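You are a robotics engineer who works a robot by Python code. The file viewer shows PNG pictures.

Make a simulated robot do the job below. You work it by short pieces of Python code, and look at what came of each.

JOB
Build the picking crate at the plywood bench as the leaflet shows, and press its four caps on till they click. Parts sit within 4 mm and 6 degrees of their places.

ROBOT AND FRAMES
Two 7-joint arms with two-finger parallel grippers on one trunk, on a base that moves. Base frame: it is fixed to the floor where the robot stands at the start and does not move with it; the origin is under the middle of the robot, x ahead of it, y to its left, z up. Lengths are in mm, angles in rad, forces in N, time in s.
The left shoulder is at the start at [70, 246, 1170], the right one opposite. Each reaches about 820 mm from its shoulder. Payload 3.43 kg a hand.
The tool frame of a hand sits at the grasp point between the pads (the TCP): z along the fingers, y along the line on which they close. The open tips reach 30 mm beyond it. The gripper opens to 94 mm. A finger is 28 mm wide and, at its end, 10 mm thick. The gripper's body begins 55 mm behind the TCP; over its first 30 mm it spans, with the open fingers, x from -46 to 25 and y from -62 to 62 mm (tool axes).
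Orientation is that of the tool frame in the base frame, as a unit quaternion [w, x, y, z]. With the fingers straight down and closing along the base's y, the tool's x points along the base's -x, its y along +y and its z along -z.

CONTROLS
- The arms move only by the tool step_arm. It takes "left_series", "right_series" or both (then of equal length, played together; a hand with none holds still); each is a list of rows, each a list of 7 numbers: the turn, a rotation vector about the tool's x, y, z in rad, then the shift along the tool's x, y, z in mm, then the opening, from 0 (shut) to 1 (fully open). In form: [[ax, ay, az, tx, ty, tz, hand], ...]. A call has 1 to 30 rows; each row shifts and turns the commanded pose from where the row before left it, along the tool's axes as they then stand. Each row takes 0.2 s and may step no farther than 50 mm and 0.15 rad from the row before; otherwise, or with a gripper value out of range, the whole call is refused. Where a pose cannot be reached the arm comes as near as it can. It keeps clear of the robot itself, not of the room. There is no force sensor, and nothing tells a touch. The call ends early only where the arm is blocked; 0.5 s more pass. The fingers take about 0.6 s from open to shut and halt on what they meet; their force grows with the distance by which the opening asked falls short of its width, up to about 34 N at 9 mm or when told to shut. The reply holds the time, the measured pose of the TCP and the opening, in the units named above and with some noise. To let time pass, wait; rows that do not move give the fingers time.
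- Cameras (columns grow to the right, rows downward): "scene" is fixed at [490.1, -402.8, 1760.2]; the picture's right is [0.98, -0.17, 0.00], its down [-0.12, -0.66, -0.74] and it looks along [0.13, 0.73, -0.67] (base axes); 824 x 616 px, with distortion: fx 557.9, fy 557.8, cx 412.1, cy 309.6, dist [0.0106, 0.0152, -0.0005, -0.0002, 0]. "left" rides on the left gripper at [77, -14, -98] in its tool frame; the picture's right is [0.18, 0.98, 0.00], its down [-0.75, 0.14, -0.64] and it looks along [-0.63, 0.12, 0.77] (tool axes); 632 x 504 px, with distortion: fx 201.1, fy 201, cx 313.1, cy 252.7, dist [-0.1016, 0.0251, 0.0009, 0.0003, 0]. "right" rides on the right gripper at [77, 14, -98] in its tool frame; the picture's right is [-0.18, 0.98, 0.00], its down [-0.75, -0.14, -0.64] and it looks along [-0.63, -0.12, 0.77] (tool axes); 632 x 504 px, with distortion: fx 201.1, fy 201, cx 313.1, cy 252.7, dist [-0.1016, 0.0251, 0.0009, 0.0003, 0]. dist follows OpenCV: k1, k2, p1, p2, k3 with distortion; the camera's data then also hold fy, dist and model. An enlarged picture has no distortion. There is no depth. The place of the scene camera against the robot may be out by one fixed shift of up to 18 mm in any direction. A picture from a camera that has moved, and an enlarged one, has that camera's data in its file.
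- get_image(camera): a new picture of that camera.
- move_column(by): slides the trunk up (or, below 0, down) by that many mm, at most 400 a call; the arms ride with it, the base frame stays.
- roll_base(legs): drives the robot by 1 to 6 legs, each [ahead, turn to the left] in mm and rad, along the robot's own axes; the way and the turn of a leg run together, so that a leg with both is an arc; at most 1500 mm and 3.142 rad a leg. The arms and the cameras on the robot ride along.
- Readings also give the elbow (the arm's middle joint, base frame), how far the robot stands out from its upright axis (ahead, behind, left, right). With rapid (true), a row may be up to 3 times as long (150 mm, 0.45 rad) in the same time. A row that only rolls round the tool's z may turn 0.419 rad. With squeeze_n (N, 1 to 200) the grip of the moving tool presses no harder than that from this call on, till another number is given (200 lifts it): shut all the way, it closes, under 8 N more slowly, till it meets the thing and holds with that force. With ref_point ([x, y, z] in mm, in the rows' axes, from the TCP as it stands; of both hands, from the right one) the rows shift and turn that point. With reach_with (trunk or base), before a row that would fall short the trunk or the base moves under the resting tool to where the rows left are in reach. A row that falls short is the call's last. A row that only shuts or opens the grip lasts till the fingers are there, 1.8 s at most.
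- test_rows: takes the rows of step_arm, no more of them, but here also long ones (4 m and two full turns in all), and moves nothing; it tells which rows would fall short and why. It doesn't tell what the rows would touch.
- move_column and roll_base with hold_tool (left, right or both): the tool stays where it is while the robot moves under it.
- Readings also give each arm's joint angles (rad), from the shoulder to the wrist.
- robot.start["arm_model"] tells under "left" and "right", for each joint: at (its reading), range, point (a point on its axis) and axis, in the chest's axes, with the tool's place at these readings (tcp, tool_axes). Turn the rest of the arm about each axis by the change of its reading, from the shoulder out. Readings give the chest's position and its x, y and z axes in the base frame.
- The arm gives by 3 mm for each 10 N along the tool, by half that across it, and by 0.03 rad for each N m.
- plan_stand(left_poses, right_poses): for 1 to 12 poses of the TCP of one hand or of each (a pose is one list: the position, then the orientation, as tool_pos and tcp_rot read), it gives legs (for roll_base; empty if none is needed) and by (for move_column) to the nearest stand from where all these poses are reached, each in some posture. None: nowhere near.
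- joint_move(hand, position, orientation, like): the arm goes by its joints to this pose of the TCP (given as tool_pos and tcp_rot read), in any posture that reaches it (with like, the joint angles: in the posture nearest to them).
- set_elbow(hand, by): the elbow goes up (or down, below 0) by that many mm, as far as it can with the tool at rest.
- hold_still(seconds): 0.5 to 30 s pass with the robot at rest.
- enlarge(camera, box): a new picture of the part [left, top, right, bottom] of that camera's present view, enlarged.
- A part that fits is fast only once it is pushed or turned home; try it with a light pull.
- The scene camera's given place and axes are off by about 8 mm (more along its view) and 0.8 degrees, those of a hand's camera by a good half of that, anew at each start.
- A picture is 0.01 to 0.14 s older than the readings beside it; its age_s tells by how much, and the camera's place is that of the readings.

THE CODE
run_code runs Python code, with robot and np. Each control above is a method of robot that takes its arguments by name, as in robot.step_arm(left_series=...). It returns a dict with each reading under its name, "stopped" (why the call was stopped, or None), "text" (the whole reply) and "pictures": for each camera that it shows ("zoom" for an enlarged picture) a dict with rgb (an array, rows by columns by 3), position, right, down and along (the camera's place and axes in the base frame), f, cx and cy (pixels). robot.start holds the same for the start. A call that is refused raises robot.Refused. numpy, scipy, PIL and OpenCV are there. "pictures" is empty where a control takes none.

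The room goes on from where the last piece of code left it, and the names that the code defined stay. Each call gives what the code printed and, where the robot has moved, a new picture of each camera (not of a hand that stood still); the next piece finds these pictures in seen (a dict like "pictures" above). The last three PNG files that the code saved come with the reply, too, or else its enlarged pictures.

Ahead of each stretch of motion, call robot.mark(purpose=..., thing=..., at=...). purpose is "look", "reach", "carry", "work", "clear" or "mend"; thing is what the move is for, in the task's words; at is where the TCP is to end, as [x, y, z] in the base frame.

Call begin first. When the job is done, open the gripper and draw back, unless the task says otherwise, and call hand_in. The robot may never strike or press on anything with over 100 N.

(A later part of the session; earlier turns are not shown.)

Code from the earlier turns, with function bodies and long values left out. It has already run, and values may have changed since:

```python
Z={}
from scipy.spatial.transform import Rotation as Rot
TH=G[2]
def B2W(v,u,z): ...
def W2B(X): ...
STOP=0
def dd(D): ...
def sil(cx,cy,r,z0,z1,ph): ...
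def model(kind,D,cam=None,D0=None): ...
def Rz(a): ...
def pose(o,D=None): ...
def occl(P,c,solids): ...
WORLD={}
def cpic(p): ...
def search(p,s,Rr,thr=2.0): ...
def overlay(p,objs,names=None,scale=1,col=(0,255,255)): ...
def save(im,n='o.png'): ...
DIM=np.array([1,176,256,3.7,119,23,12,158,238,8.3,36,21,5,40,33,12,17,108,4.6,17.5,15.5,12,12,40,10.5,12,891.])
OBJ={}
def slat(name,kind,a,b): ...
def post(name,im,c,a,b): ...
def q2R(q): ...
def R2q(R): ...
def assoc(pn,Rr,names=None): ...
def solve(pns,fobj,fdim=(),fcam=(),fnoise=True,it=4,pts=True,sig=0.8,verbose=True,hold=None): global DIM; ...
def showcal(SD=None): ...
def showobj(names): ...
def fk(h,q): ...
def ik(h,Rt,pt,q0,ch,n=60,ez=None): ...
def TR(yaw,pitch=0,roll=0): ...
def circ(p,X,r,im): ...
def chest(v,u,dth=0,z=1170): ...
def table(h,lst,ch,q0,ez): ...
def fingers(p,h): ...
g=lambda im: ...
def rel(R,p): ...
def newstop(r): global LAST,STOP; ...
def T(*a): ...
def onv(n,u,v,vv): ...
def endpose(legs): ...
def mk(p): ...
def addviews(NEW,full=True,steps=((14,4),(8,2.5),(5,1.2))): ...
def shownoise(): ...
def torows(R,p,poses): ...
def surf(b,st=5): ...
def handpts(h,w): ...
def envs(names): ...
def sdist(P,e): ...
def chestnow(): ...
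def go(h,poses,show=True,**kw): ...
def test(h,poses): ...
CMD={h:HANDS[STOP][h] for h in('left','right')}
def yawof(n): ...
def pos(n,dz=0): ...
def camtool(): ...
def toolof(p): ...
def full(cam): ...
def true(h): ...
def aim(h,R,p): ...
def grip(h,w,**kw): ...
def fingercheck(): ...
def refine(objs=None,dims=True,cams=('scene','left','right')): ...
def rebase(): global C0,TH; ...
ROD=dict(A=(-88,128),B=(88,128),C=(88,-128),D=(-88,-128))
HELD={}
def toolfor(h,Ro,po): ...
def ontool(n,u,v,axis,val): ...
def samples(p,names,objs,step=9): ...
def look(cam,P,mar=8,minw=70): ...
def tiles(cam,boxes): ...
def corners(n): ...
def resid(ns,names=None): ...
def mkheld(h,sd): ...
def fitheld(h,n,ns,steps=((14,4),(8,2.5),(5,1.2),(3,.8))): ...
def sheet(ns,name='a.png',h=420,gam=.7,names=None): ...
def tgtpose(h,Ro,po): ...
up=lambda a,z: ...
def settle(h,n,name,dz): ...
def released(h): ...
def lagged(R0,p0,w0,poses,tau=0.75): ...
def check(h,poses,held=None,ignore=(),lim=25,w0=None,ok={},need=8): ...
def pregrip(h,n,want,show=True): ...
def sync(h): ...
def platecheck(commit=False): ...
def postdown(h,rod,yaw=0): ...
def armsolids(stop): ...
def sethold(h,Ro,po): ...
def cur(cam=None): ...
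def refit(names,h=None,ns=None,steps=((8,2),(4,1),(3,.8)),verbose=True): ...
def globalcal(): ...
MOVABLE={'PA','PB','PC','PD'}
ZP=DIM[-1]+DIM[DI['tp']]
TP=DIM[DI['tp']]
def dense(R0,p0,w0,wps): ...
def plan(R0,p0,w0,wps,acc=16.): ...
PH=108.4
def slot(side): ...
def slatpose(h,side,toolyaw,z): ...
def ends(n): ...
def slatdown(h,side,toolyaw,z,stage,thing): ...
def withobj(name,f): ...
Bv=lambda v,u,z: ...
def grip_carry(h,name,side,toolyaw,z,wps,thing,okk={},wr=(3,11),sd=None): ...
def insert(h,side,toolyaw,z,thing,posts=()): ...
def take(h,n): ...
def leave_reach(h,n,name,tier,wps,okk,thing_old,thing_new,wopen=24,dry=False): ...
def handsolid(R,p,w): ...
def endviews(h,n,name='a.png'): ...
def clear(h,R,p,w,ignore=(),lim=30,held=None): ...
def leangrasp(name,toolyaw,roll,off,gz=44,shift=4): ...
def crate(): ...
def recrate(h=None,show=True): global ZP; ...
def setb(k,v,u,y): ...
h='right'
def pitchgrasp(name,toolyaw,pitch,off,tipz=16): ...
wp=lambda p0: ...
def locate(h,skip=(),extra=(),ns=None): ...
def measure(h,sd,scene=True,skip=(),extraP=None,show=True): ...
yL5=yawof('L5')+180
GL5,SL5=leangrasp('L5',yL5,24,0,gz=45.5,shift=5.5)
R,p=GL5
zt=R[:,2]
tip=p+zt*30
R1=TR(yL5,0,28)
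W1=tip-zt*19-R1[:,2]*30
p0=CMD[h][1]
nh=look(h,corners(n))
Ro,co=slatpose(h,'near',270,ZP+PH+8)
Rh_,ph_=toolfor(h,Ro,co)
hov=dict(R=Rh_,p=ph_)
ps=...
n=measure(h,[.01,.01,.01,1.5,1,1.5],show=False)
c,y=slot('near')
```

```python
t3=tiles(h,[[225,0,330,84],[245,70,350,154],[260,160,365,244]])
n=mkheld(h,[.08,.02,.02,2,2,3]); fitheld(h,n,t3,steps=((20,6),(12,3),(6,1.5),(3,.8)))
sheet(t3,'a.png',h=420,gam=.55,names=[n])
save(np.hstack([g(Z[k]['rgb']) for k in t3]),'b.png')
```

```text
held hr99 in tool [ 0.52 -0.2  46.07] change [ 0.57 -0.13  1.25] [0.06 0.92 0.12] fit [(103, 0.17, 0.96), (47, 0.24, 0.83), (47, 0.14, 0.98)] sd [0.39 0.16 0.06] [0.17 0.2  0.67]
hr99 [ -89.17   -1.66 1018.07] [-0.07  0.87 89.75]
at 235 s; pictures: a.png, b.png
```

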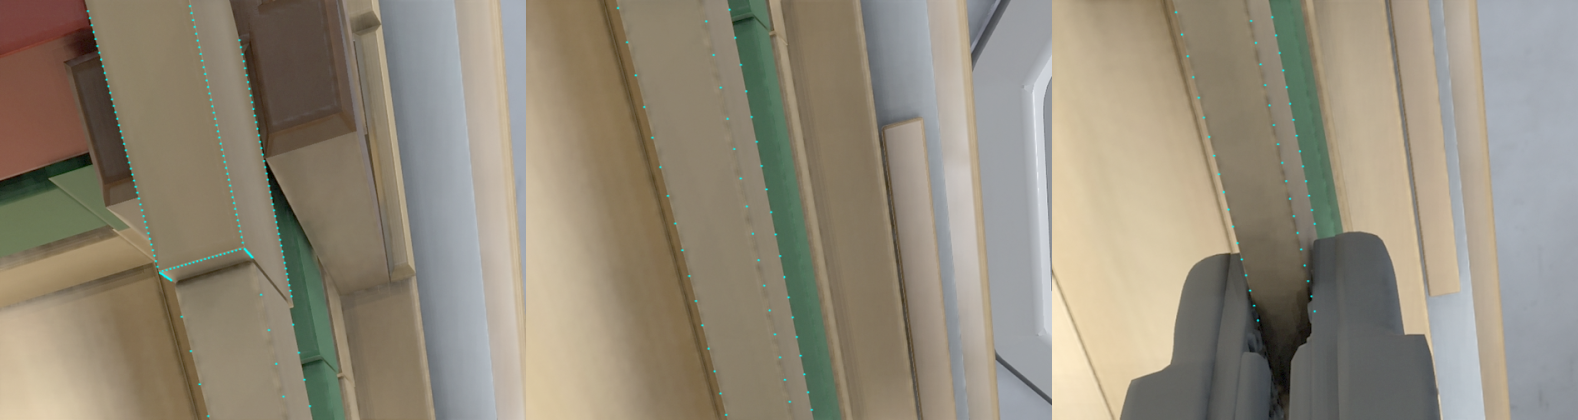

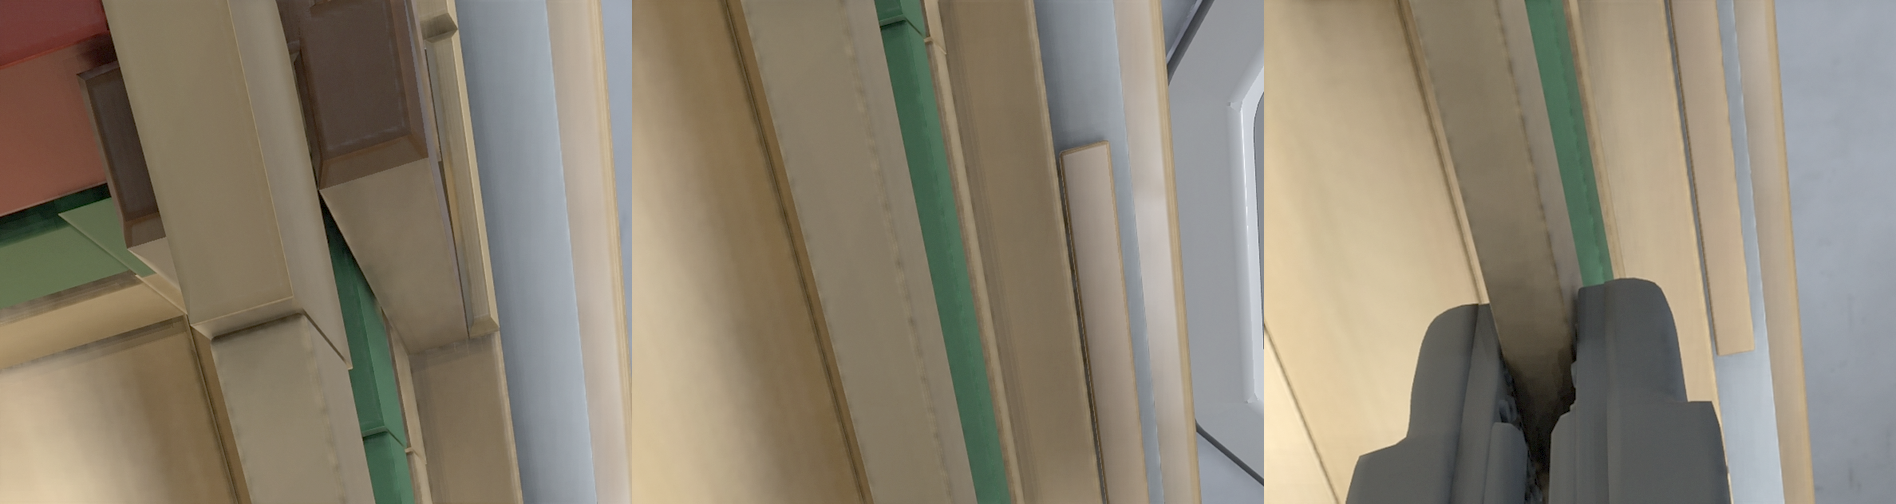

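```python
sethold(h,Rz(TH)@Rot.from_euler('xyz',[-.04,.2,89.8],degrees=True).as_matrix(),B2W(-89.25,-1.3,1019.0))
n=insert(h,'near',270,ZP+72,'long wooden slat')
```

```text
right 7 rows; ik err 0.0 q end [ 2.17  0.37  1.21  2.04 -0.68 -1.46  0.35] | near: [(0.6, 'held', 'PA', 4), (0.7, 'held', 'PD', 9), (4.9, 'held', 'plate', 0), (7.1, 'held', 'T3left', 9), (8.2, 'held', 'T3right', 9), (16.7, 'held', 'T2near', 6), (19.1, 'held', 'T2right', 6), (19.3, 'held', 'T2left', 6)]
right t 236.8 at [ -88.22   -1.73 1036.7 ] off cmd [-0.13 -1.41  1.17] [-0.21 -0.01  0.01] w 7.6 elbow [-137.81 -322.44 1321.4 ] q [ 2.17  0.37  1.22  2.04 -0.68 -1.48  0.36] chest z 1170.9 
cam right [-0.03  0.14 -0.06] [ 1.79 -1.1   0.54] n,med,in (2269, 0.32, 0.88)
held hr100 in tool [ 0.14 -0.2  45.15] change [-0.01 -0.08  0.01] [-0.01  0.   -0.  ] fit [(75, 0.1, 0.92)] sd [0.22 0.26 0.13] [0.22 0.15 0.48]
hr100 [-87.33   0.12 991.54] [-0.08  0.15 89.83]
threaded: off [0.62 0.3  1.15] slip deg 0.009329004647776524 slip mm [-0.01 -0.08  0.01]
right 3 rows; ik err 0.0 q end [ 2.14  0.36  1.2   2.05 -0.73 -1.44  0.36] | near: [(0.0, 'held', 'T2near', 2), (0.2, 'held', 'PA', 0), (0.4, 'held', 'PD', 0), (5.3, 'held', 'plate', 0), (6.6, 'held', 'T3left', 0), (7.6, 'held', 'T2right', 2), (8.0, 'held', 'T2left', 2), (8.1, 'held', 'T3right', 0), (20.2, 'finger', 'T2near', 2)]
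right t 237.7 at [ -88.2    -1.41 1019.4 ] off cmd [-0.02 -1.08  0.56] [-0.14 -0.09  0.01] w 7.6 elbow [-134.61 -319.51 1314.1 ] q [ 2.15  0.36  1.19  2.05 -0.73 -1.43  0.36] chest z 1170.9 
cam right [-0.12  0.23 -0.11] [ 1.63 -1.3  -0.15] n,med,in (1896, 0.31, 0.84)
held hr101 in tool [ 0.13 -0.17 45.14] change [-0.01  0.03 -0.01] [ 0.01  0.01 -0.03] fit [(77, 0.1, 0.97)] sd [0.22 0.26 0.13] [0.21 0.15 0.48]
hr101 [-88.89  -1.54 974.24] [-0.1   0.09 89.96]
target z 973.9964020038146
at 238 s; pictures: scene, right, a.png
```

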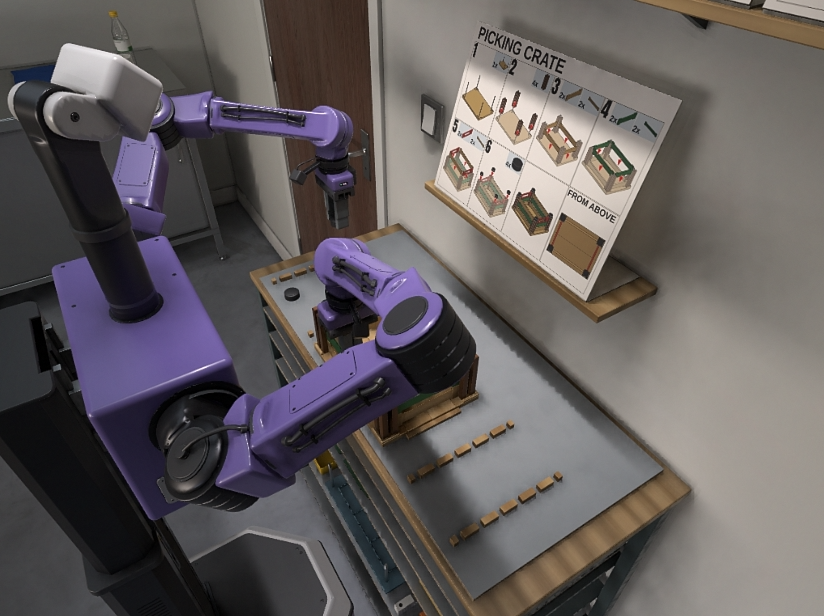

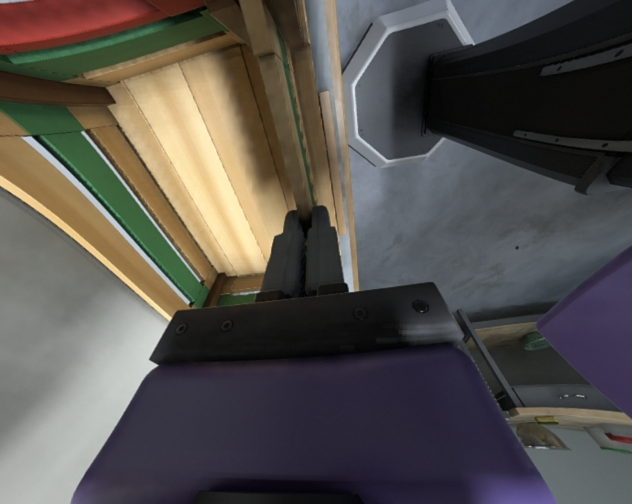

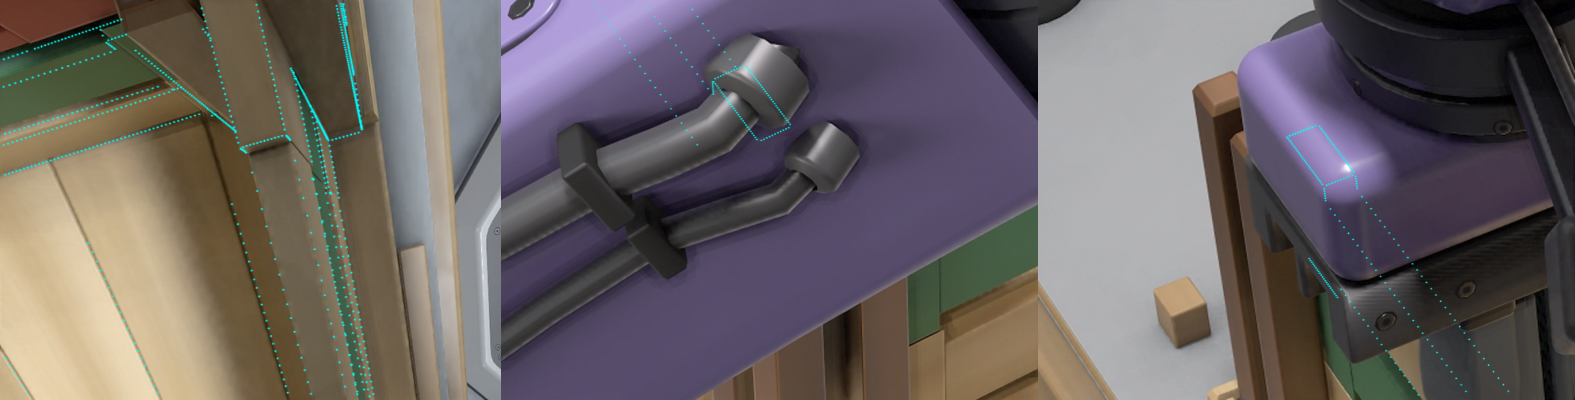

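```python
settle(h,n,'T3near',TP+72); MOVABLE.add('T3near')
park=B2W(20,-420,1075)
robot.mark(purpose='clear',thing='long wooden slat',at=park.tolist())
grip(h,24); released(h); sync(h); p0=CMD[h][1]
ps=plan(CMD[h][0],p0,24,[dict(p=p0+[0,0,28],v=22),dict(p=np.r_[p0[:2],1090]+Bv(5,-10,0),b=35),dict(p=B2W(-40,-240,1088),R=TR(245),b=60),dict(R=TR(215),p=park,w=94)])
check(h,ps,ok={('finger','T3near'):5}); test(h,ps); go(h,ps)
ns=recrate(None)
```

```text
right t 238.3 at [ -88.15   -1.54 1017.3 ] off cmd [ 0.03 -1.21 -1.54] [-0.14 -0.09  0.49] w 24.3 elbow [-133.2 -319.2 1316.3] q [ 2.14  0.36  1.19  2.05 -0.73 -1.43  0.35] chest z 1170.8 
right 15 rows; ik err 0.0 q end [ 2.48  1.32  0.8   1.77 -0.67 -2.03  0.45] | near: [(5.4, 'finger', 'T3near', 1)]
test: every row is in reach
right t 241.8 at [  18.4  -421.56 1072.7 ] off cmd [-1.6  -1.56 -2.3 ] [0.53 0.41 0.26] w 93.9 elbow [-300.18 -518.17 1226.9 ] q [ 2.46  1.33  0.82  1.77 -0.67 -2.04  0.45] chest z 1171.3 
plate shift [0.16 0.24] 0.014 (207, 0.33, 0.95) all (6959, 0.26, 0.95)
  PA [-87.86 127.61 901.98] 0.52 (528, 0.19, 0.98)
  PB [ 87.3  127.49 901.98] -2.43 (322, 0.37, 0.93)
  PC [  87.55 -127.93  901.98] 0.27 (520, 0.29, 0.96)
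  PD [ -88.28 -127.92  902.  ] -0.58 (714, 0.59, 0.87)
  T1left [ -0.31 127.63 902.  ] 0.1 (371, 0.15, 0.97)
  T1right [   0.5  -127.62  902.  ] 0.21 (303, 0.33, 0.98)
  T1far [ 87.27  -1.44 902.  ] 90.25 (294, 0.07, 0.99)
  T1near [-88.29  -0.18 902.  ] -90.28 (326, 0.1, 0.97)
  T2left [ -0.44 128.17 938.  ] 0.07 (252, 0.33, 0.86)
  T2right [  -0.17 -127.07  938.  ] -0.02 (256, 0.4, 1.0)
  T2near [-87.57  -0.31 938.  ] -90.05 (333, 0.58, 0.84)
  T2far [ 87.11  -0.03 938.  ] 90.21 (324, 0.08, 1.0)
  T3left [  0.06 127.87 974.  ] 0.08 (390, 0.42, 0.99)
  T3right [   0.35 -128.46  974.  ] 0.01 (522, 0.42, 0.98)
  T3far [ 87.53   0.15 974.  ] 90.06 (514, 0.18, 0.98)
  T3near [-88.53  -0.11 974.  ] 89.85 (656, 0.22, 0.96)
at 242 s; pictures: scene, right, a.png
```

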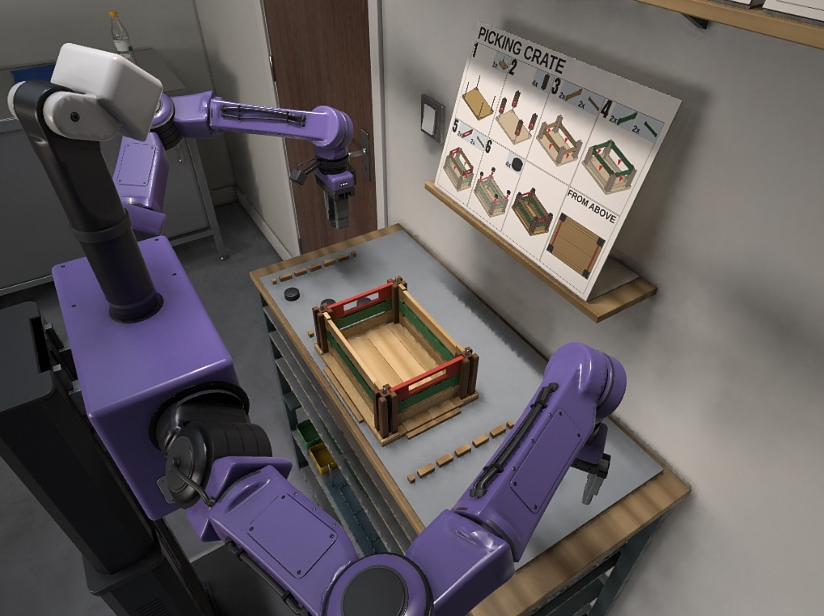

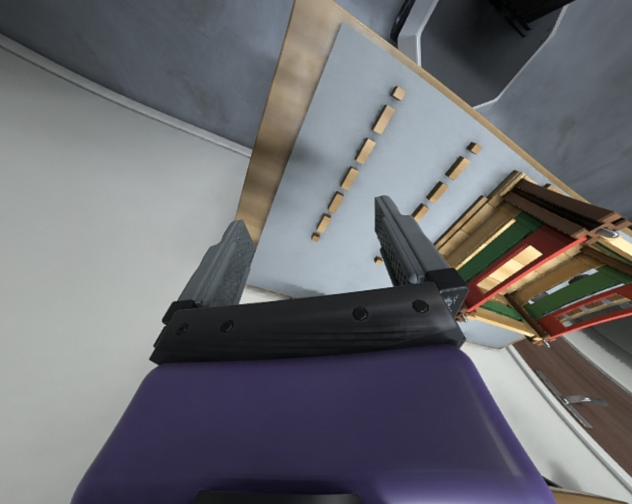

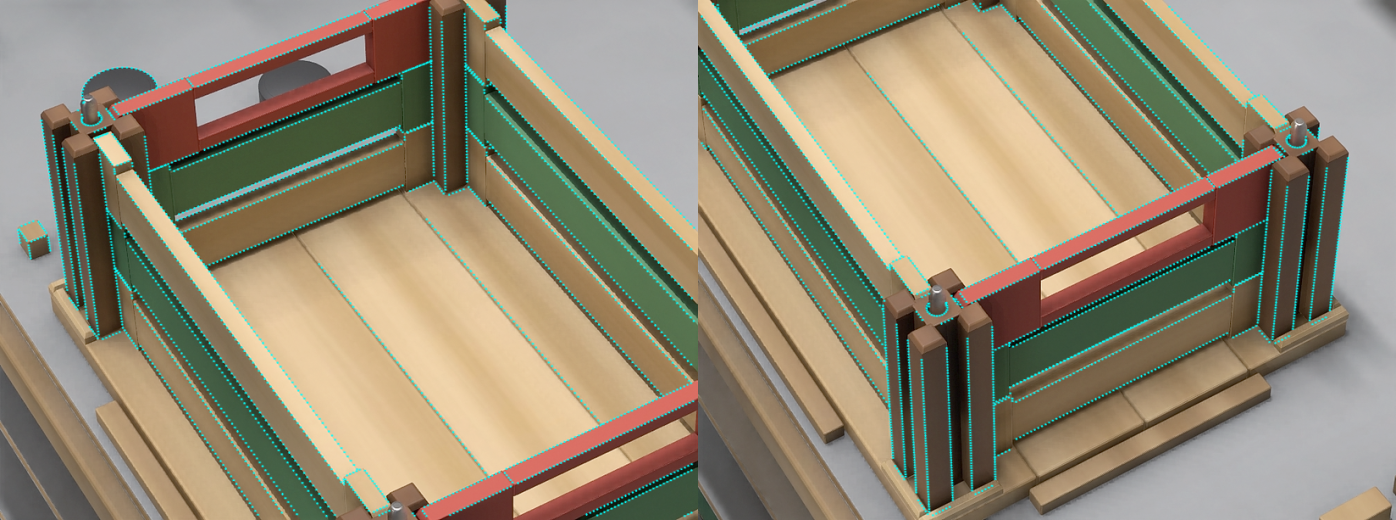

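```python
rebase(); h='left'; locate(h); 
HELD[h]=['cap',TR(180).T@Rz(TH),np.array([0.05,0,31.5])]; HELD[h][1]=np.diag([-1.,1,-1])
ZT=ZP+PH
def cappose(h,rod,yaw,z):
    R=TR(yaw); return R,B2W(*ROD[rod],z)-R@HELD[h][2]
sync(h); R,p=cappose(h,'B',180,ZP+119+6)
ps=plan(*CMD[h],[dict(R=R,p=p+Bv(0,15,28),b=35),dict(p=p,v=18)])
check(h,ps,HELD[h],ok={('held','plate'):4}); test(h,ps)
robot.mark(purpose='carry',thing='cap',at=cappose(h,'B',180,ZT)[1].tolist())
go(h,ps)
SDC=[.002,.002,.001,1,1,1]
n=measure(h,SDC)
```

```text
cam left [ 0.03 -0.04  0.06] [ 0.05  0.08 -0.22] n,med,in (1629, 0.38, 0.93)
left 9 rows; ik err 0.0 q end [ 2.26  0.41  0.87  1.55 -0.47 -1.51  1.24] | near: [(6.0, 'held', 'plate', 8), (15.7, 'finger', 'plate', 9), (16.7, 'held', 'PB', 8), (17.3, 'held', 'T3far', 8), (17.3, 'held', 'T3left', 8), (18.8, 'finger', 'T3far', 8), (20.2, 'finger', 'PB', 8), (23.1, 'finger', 'T3left', 8)]
test: every row is in reach
left t 244.1 at [  89.05  128.27 1057.8 ] off cmd [ 1.    0.27 -0.7 ] [-0.2   0.16 -0.24] w 34.9 elbow [-152.18  346.14 1328.5 ] q [ 2.25  0.41  0.87  1.54 -0.47 -1.51  1.24] chest z 1172.2 
cam left [-0.01  0.01  0.05] [-0.27  0.39 -1.39] n,med,in (2676, 0.31, 0.88)
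held hl104 in tool [ 0.04 -0.07 31.36] change [-0.01 -0.07 -0.14] [ 0.03 -0.17 -0.  ] fit [(71, 0.3, 0.96)] sd [0.09 0.08 0.06] [0.04 0.04 0.08]
hl104 [  88.35  128.76 1027.16] [-0.06  0.06 -0.1 ]
held hl104 in tool [-0.05 -0.06 31.49] change [-0.09  0.01  0.13] [-0.   -0.03 -0.  ] fit [(71, 0.43, 1.0), (34, 1.09, 0.59)] sd [0.09 0.08 0.06] [0.03 0.03 0.06]
hl104 [  88.45  128.77 1027.02] [-0.06  0.03 -0.1 ]
at 244 s; pictures: scene, left, a.png
```

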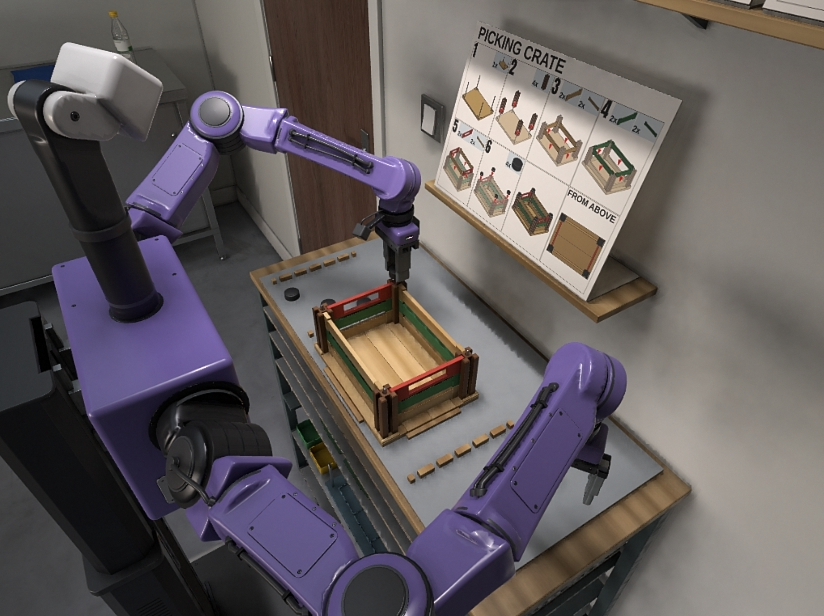

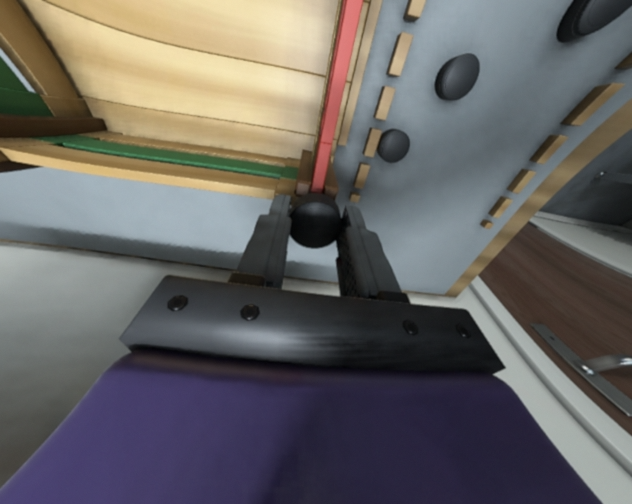

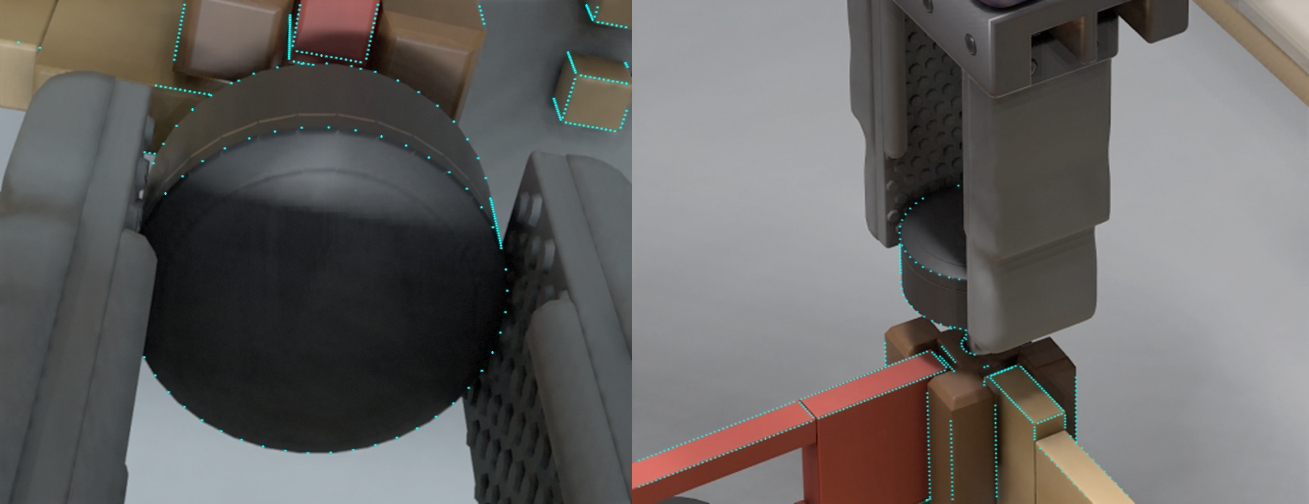

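```python
import inspect
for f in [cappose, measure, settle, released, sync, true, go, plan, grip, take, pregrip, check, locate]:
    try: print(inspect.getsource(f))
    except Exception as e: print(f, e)
print(HELD, h, n)
print(W2B(CMD[h][1]), CMD[h][2])
print(ZT, ROD)
```

```text
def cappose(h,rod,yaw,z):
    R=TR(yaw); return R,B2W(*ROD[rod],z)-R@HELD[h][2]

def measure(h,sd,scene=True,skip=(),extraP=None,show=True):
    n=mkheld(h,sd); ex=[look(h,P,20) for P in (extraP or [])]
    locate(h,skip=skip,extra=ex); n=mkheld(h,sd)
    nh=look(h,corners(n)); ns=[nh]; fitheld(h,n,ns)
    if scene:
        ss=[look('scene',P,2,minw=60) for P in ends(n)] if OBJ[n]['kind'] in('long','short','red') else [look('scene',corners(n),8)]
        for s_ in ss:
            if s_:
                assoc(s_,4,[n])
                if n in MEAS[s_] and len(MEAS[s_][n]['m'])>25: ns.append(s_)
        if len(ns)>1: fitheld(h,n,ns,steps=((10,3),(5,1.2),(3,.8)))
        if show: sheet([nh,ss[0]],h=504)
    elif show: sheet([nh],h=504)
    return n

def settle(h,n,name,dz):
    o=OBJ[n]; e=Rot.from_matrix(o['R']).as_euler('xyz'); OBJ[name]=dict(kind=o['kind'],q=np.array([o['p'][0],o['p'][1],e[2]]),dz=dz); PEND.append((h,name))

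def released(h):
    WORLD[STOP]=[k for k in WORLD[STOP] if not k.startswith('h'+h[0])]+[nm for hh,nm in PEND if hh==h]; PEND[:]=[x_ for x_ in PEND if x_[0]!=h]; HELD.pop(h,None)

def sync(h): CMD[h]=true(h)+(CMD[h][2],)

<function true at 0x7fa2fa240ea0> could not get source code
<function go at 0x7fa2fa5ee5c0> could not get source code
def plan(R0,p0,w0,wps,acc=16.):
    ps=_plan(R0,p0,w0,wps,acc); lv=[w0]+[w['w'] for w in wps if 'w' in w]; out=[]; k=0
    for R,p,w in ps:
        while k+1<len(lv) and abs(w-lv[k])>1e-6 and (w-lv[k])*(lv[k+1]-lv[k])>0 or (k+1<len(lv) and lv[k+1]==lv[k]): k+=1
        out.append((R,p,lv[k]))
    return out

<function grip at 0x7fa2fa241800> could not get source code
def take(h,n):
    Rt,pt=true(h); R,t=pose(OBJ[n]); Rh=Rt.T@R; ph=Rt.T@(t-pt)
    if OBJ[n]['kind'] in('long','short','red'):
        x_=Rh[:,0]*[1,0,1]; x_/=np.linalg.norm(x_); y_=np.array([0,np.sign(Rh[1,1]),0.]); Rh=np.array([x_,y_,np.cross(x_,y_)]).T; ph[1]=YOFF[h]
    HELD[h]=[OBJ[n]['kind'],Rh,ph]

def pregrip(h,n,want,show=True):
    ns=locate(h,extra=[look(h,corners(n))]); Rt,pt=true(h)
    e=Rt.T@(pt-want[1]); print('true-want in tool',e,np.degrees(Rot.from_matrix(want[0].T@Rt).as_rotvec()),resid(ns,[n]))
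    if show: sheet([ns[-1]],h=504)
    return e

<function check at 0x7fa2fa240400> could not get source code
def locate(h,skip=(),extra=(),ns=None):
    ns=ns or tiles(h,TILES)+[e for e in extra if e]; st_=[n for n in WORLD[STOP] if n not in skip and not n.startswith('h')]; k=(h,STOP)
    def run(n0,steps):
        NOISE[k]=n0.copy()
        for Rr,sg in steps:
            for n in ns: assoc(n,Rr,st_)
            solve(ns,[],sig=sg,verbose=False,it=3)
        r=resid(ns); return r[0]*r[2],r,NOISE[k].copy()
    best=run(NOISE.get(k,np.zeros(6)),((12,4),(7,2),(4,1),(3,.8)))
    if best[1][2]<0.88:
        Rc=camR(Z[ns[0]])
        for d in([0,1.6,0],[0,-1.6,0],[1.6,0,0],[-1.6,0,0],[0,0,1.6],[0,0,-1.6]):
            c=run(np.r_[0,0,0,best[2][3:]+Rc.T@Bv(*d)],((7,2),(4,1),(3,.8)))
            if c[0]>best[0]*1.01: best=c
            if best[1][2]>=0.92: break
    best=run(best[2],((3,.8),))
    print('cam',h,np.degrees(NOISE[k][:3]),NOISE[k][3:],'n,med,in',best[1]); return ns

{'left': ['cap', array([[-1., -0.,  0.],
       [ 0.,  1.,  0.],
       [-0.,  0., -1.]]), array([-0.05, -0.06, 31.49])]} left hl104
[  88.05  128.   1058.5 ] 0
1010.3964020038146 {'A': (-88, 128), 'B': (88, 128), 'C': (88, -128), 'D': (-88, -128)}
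at 244 s; pictures: none, as the robot has not moved
```

```python
n=measure(h,SDC)
o=OBJ[n]; print('cap bottom',W2B(o['p']), HELD[h][2]); print('true',W2B(true(h)[1]),'cmd',W2B(CMD[h][1]))
print(np.degrees(Rot.from_matrix(TR(180).T@true(h)[0]).as_rotvec()))
print(DIM)
```

```text
cam left [-0.01  0.01  0.05] [-0.27  0.4  -1.39] n,med,in (2679, 0.31, 0.88)
held hl104 in tool [-0.01 -0.06 31.41] change [ 0.04 -0.01 -0.08] [ 0.02 -0.07  0.  ] fit [(70, 0.32, 0.93)] sd [0.09 0.08 0.06] [0.04 0.04 0.08]
hl104 [  88.41  128.76 1027.1 ] [-0.07 -0.04 -0.1 ]
held hl104 in tool [-0.09 -0.06 31.52] change [-0.08  0.01  0.11] [ 0.01 -0.04 -0.  ] fit [(70, 0.34, 0.97), (34, 0.99, 0.62)] sd [0.09 0.08 0.06] [0.03 0.03 0.06]
hl104 [  88.49  128.76 1026.99] [-0.08 -0.08 -0.1 ]
cap bottom [  88.49  128.76 1026.99] [-0.09 -0.06 31.52]
true [  88.52  128.84 1058.51] cmd [  88.05  128.   1058.5 ]
[0.03 0.23 0.1 ]
[  1.   176.   256.     3.44 119.    23.    11.88 157.79 237.84   7.95  35.69  21.96   5.16  36.24  31.93   9.34  15.94 108.36   4.11  17.79  13.82  11.64
  11.51  40.    10.38   9.6  890.11]
at 244 s; pictures: a.png
```

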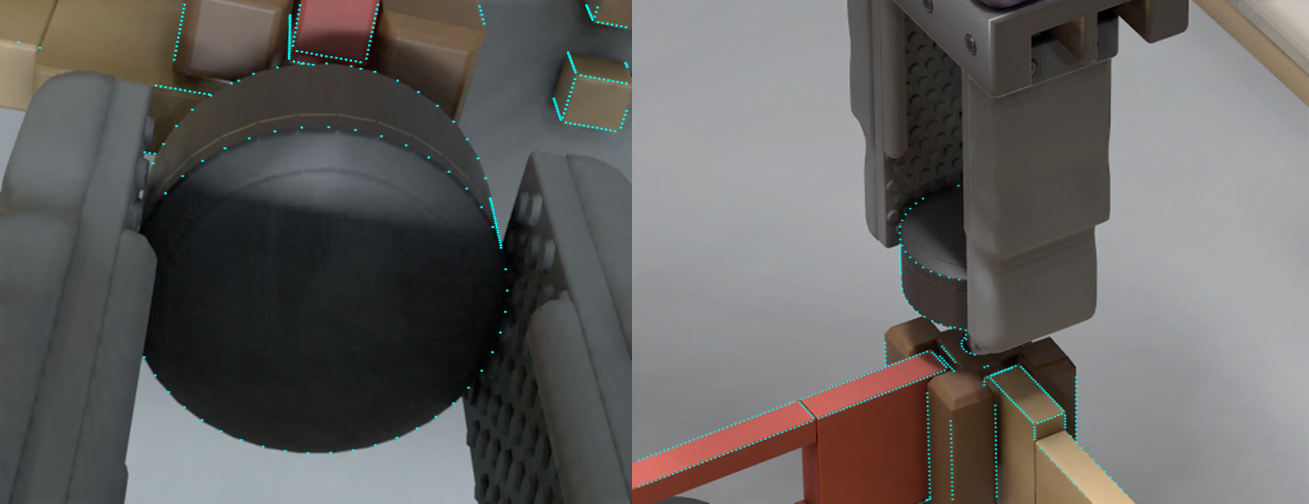

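```python
sync(h)
R,p=cappose(h,'B',180,ZT)
robot.mark(purpose='carry',thing='cap',at=[float(x) for x in p])
ps=plan(*CMD[h],[dict(R=R,p=cappose(h,'B',180,1024)[1],v=3),dict(R=R,p=p,v=3.5)])
for R_,p_,w_ in ps: print(W2B(p_),w_)
go(h,ps)
n=measure(h,SDC)
print('cap bottom',W2B(OBJ[n]['p']), HELD[h][2]); print('true',W2B(true(h)[1]),'cmd',W2B(CMD[h][1]))
```

```text
[  88.05  128.24 1056.23] 0
[  87.91  128.06 1053.46] 0
[  87.91  128.06 1050.54] 0
[  87.91  128.06 1047.63] 0
[  87.91  128.06 1044.71] 0
[  87.91  128.06 1041.92] 0
left t 245.6 at [  88.33  126.73 1043.6 ] off cmd [ 0.42 -1.33  1.68] [-0.09 -0.45  0.12] w 34.9 elbow [-152.18  346.14 1328.  ] q [ 2.24  0.41  0.85  1.57 -0.51 -1.46  1.24] chest z 1172.4 
cam left [ 0.06  0.03 -0.06] [ 0.36  0.33 -0.8 ] n,med,in (2600, 0.37, 0.9)
held hl105 in tool [-0.04 -0.07 31.43] change [ 0.05 -0.01 -0.09] [ 0.02 -0.01  0.  ] fit [(71, 0.34, 0.93)] sd [0.09 0.08 0.06] [0.04 0.04 0.08]
hl105 [  87.73  127.64 1012.79] [-0.1  -0.69  0.24]
held hl105 in tool [-0.11 -0.06 31.54] change [-0.07  0.    0.11] [ 0.03 -0.04  0.  ] fit [(71, 0.3, 0.92), (32, 1.1, 0.69)] sd [0.09 0.08 0.06] [0.03 0.03 0.06]
hl105 [  87.8   127.65 1012.68] [-0.12 -0.73  0.24]
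cap bottom [  87.8   127.65 1012.68] [-0.11 -0.06 31.54]
true [  87.48  127.72 1044.21] cmd [  87.91  128.06 1041.92]
at 246 s; pictures: scene, left, a.png
```

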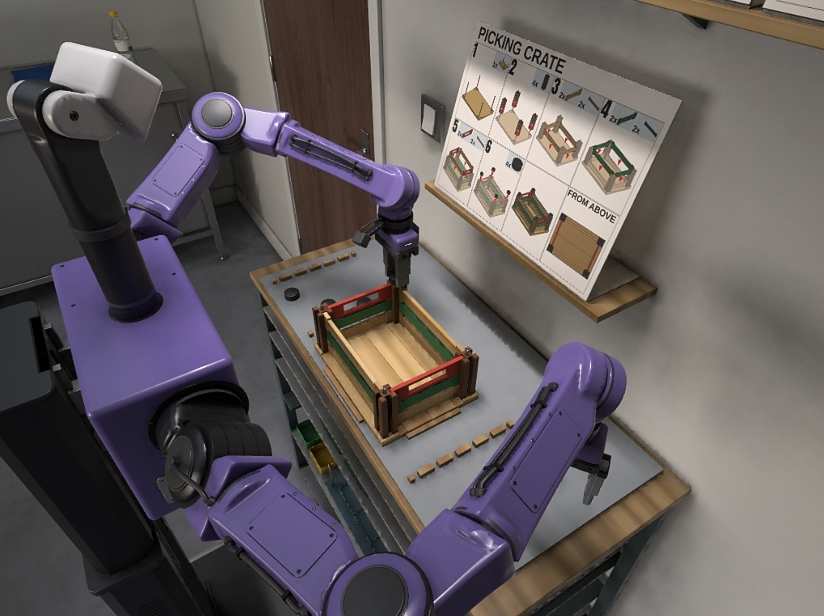

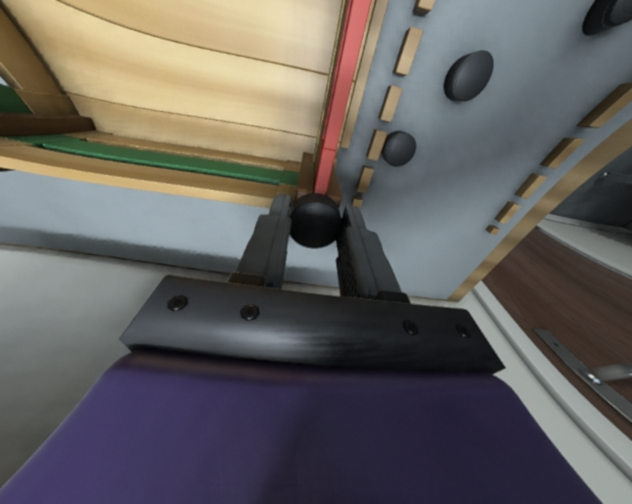

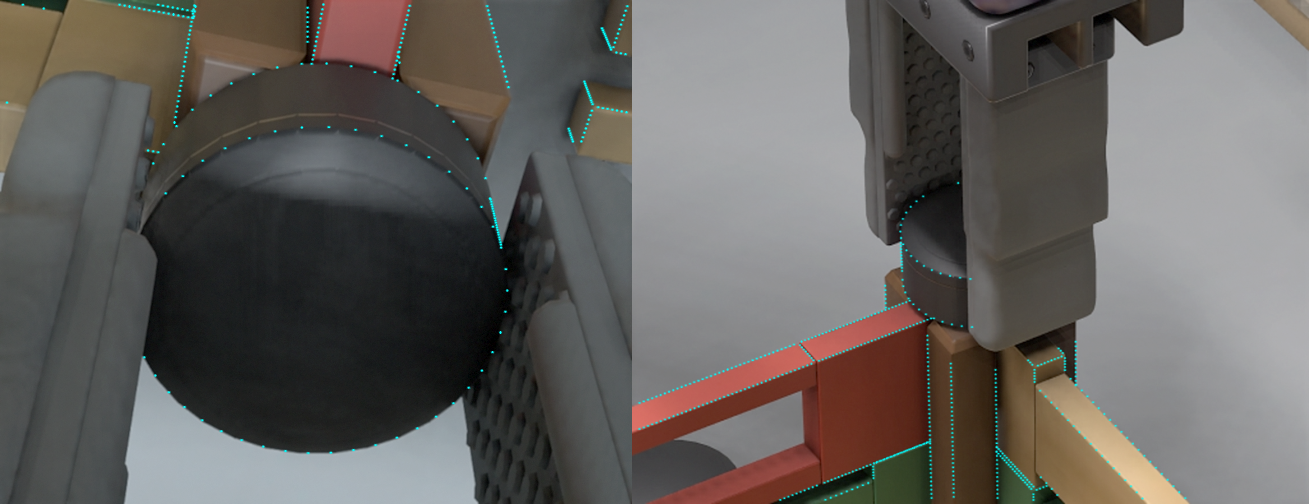

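```python
R,p=cappose(h,'B',180,ZT-7)
robot.mark(purpose='work',thing='cap',at=[float(x) for x in cappose(h,'B',180,ZT)[1]])
ps=plan(*CMD[h],[dict(R=R,p=p,v=2.5)])
go(h,ps)
n=measure(h,SDC)
print('cap bottom',W2B(OBJ[n]['p']), HELD[h][2]); print('true',W2B(true(h)[1]),'cmd',W2B(CMD[h][1]))
```

```text
left t 246.4 at [  87.61  127.34 1043.3 ] off cmd [-0.28 -0.73  8.36] [ 0.01 -0.58  0.23] w 34.9 elbow [-148.98  344.44 1324.9 ] q [ 2.23  0.4   0.85  1.57 -0.51 -1.45  1.24] chest z 1172.7 
cam left [0.04 0.   0.04] [ 0.38  0.02 -0.8 ] n,med,in (2584, 0.37, 0.9)
held hl106 in tool [-0.07 -0.02 31.5 ] change [ 0.04  0.05 -0.04] [-0.03  0.2   0.  ] fit [(72, 0.45, 0.92)] sd [0.09 0.08 0.06] [0.05 0.04 0.08]
hl106 [  87.86  128.13 1011.54] [ 0.01 -0.75  0.29]
held hl106 in tool [-0.14 -0.02 31.62] change [-0.07 -0.01  0.11] [ 0.01 -0.02 -0.  ] fit [(72, 0.45, 0.89), (32, 0.85, 0.69)] sd [0.09 0.08 0.06] [0.04 0.03 0.06]
hl106 [  87.93  128.13 1011.43] [ 0.01 -0.78  0.29]
cap bottom [  87.93  128.13 1011.43] [-0.14 -0.02 31.62]
true [  87.46  128.1  1043.05] cmd [  87.89  128.06 1034.94]
at 246 s; pictures: scene, a.png
```

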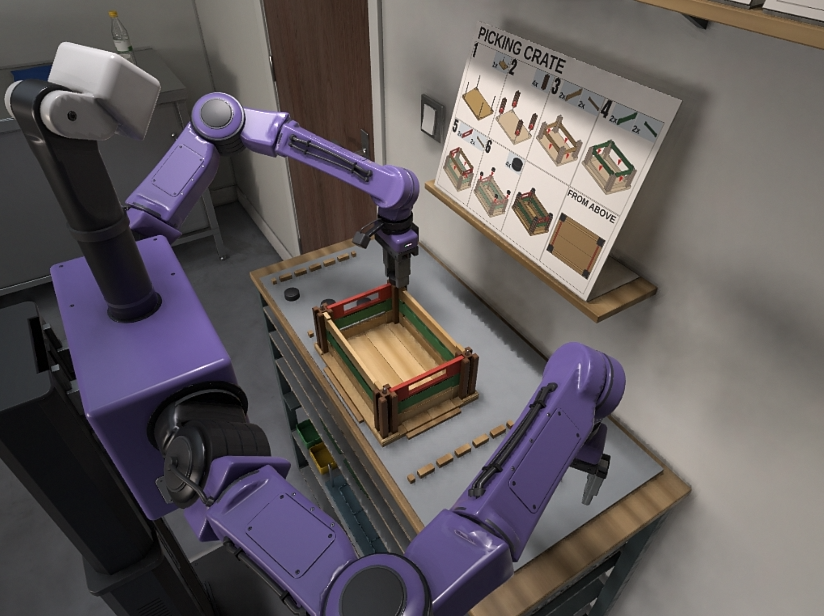

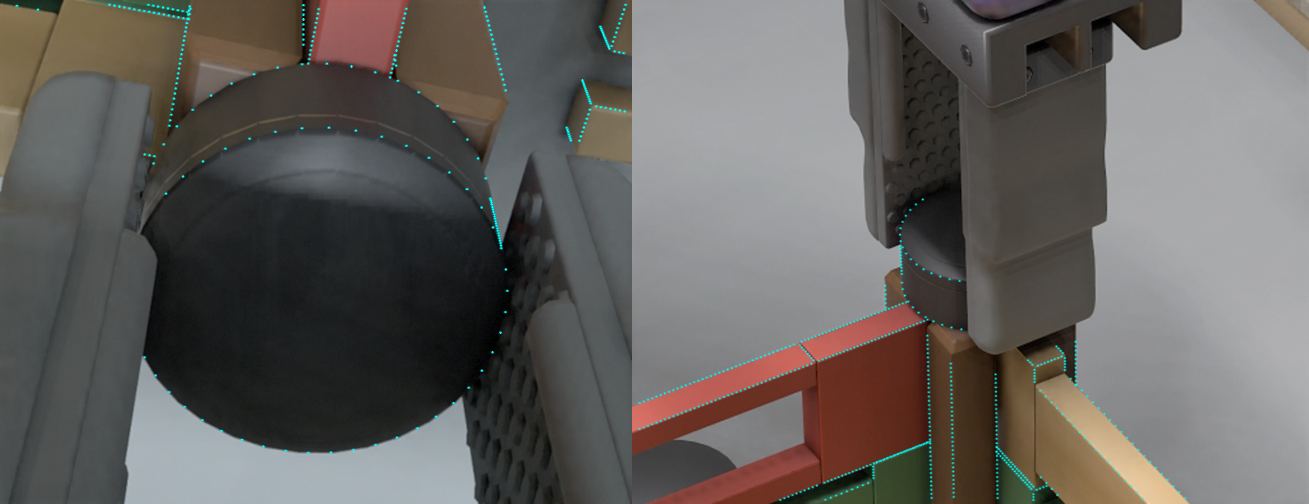

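```python
R,p=cappose(h,'B',180,ZT-12)
ps=plan(*CMD[h],[dict(R=R,p=p,v=2.5)])
go(h,ps)
n=measure(h,SDC)
print('cap bottom',W2B(OBJ[n]['p']), HELD[h][2]); print('true',W2B(true(h)[1]),'cmd',W2B(CMD[h][1]))
```

```text
left t 247.4 at [  87.51  127.37 1043.2 ] off cmd [-0.35 -0.65 13.19] [-0.08 -1.03  0.23] w 34.9 elbow [-148.98  344.44 1324.9 ] q [ 2.24  0.41  0.85  1.57 -0.52 -1.44  1.23] chest z 1172.1 
cam left [0.07 0.02 0.03] [-0.13 -0.15 -0.46] n,med,in (2585, 0.37, 0.9)
held hl107 in tool [-0.14 -0.01 31.59] change [ 0.    0.01 -0.03] [-0.03  0.22  0.  ] fit [(70, 0.51, 0.89)] sd [0.09 0.09 0.06] [0.05 0.04 0.08]
hl107 [  87.99  128.12 1011.38] [-0.02 -0.93  0.3 ]
held hl107 in tool [-0.19 -0.01 31.69] change [-0.05  0.01  0.1 ] [ 0.02 -0.03 -0.  ] fit [(70, 0.46, 0.86), (32, 0.77, 0.75)] sd [0.09 0.08 0.06] [0.03 0.03 0.06]
hl107 [  88.04  128.13 1011.29] [-0.04 -0.95  0.3 ]
cap bottom [  88.04  128.13 1011.29] [-0.19 -0.01 31.69]
true [  87.32  128.12 1042.97] cmd [  87.86  128.02 1030.01]
at 247 s; pictures: scene, a.png
```

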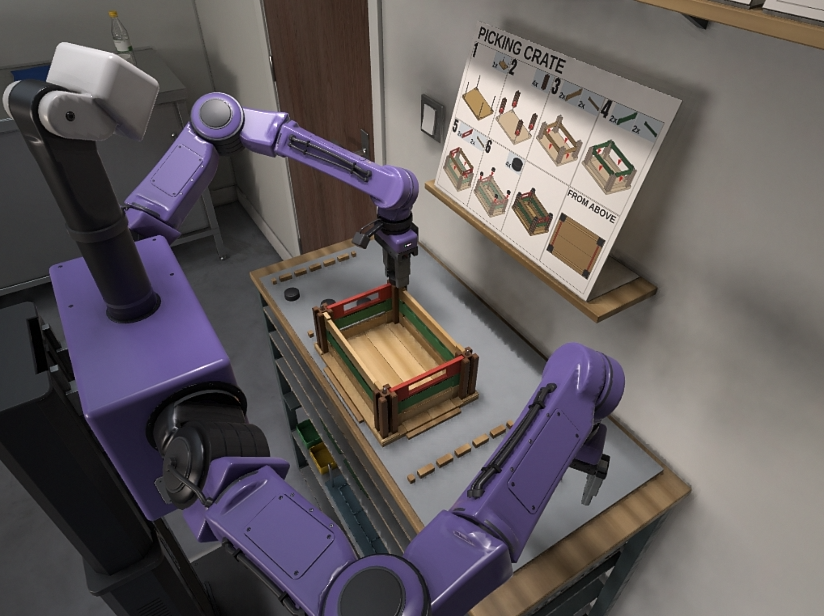

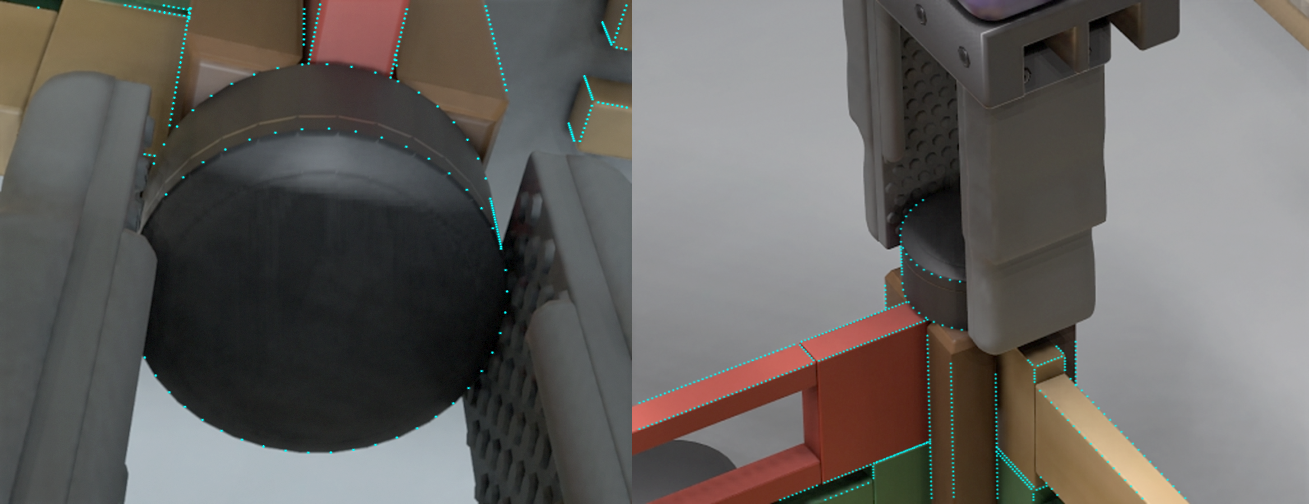

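```python
def capview(rod):
    P=np.array([B2W(ROD[rod][0]+a,ROD[rod][1]+b,z) for a in(-22,22) for b in(-22,22) for z in(985,1030)])
    return look('scene',P,2)
v0=capview('B'); print(Z[v0].keys(), Z[v0]['rgb'].shape)
ZC=1011.4
R,p=cappose(h,'B',180,ZC+3.2)
ps=plan(*CMD[h],[dict(R=R,p=cappose(h,'B',180,ZC)[1],v=6),dict(R=R,p=p,v=2)])
for R_,p_,w_ in ps: print(W2B(p_),w_)
go(h,ps)
n=measure(h,SDC,show=False)
print('cap bottom',W2B(OBJ[n]['p']), HELD[h][2]); print('true',W2B(true(h)[1]),'cmd',W2B(CMD[h][1]))
v1=capview('B')
save(np.hstack([g(Z[v0]['rgb']),g(Z[v1]['rgb'])]),'a.png')
```

```text
dict_keys(['position', 'right', 'down', 'along', 'f', 'cx', 'cy', 'age_s', 'rgb', 'name', 'cam', 'stop']) (613, 824, 3)
[  87.84  128.02 1035.26] 0
[  87.82  128.01 1041.02] 0
[  87.81  128.01 1044.37] 0
[  87.81  128.01 1046.29] 0
left t 248.3 at [  87.83  127.36 1043.2 ] off cmd [ 0.02 -0.65 -3.09] [-0.16 -0.2   0.23] w 34.9 elbow [-151.95  349.16 1324.8 ] q [ 2.23  0.41  0.86  1.57 -0.51 -1.46  1.24] chest z 1172.1 
cam left [-0.01 -0.03  0.06] [-0.21 -0.59 -0.38] n,med,in (2591, 0.37, 0.9)
held hl108 in tool [ 0.01 -0.03 31.29] change [ 0.2  -0.02 -0.39] [-0.04  0.01  0.  ] fit [(69, 0.37, 0.88)] sd [0.09 0.09 0.06] [0.05 0.04 0.08]
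hl108 [  87.77  128.11 1011.66] [-0.02 -0.37  0.31]
held hl108 in tool [-0.06 -0.03 31.4 ] change [-0.06 -0.    0.1 ] [ 0.01 -0.02 -0.  ] fit [(68, 0.38, 0.9), (32, 0.94, 0.72)] sd [0.09 0.08 0.06] [0.04 0.03 0.06]
hl108 [  87.83  128.1  1011.56] [-0.03 -0.4   0.31]
cap bottom [  87.83  128.1  1011.56] [-0.06 -0.03 31.4 ]
true [  87.56  128.13 1042.95] cmd [  87.81  128.01 1046.29]
at 248 s; pictures: scene, a.png
```

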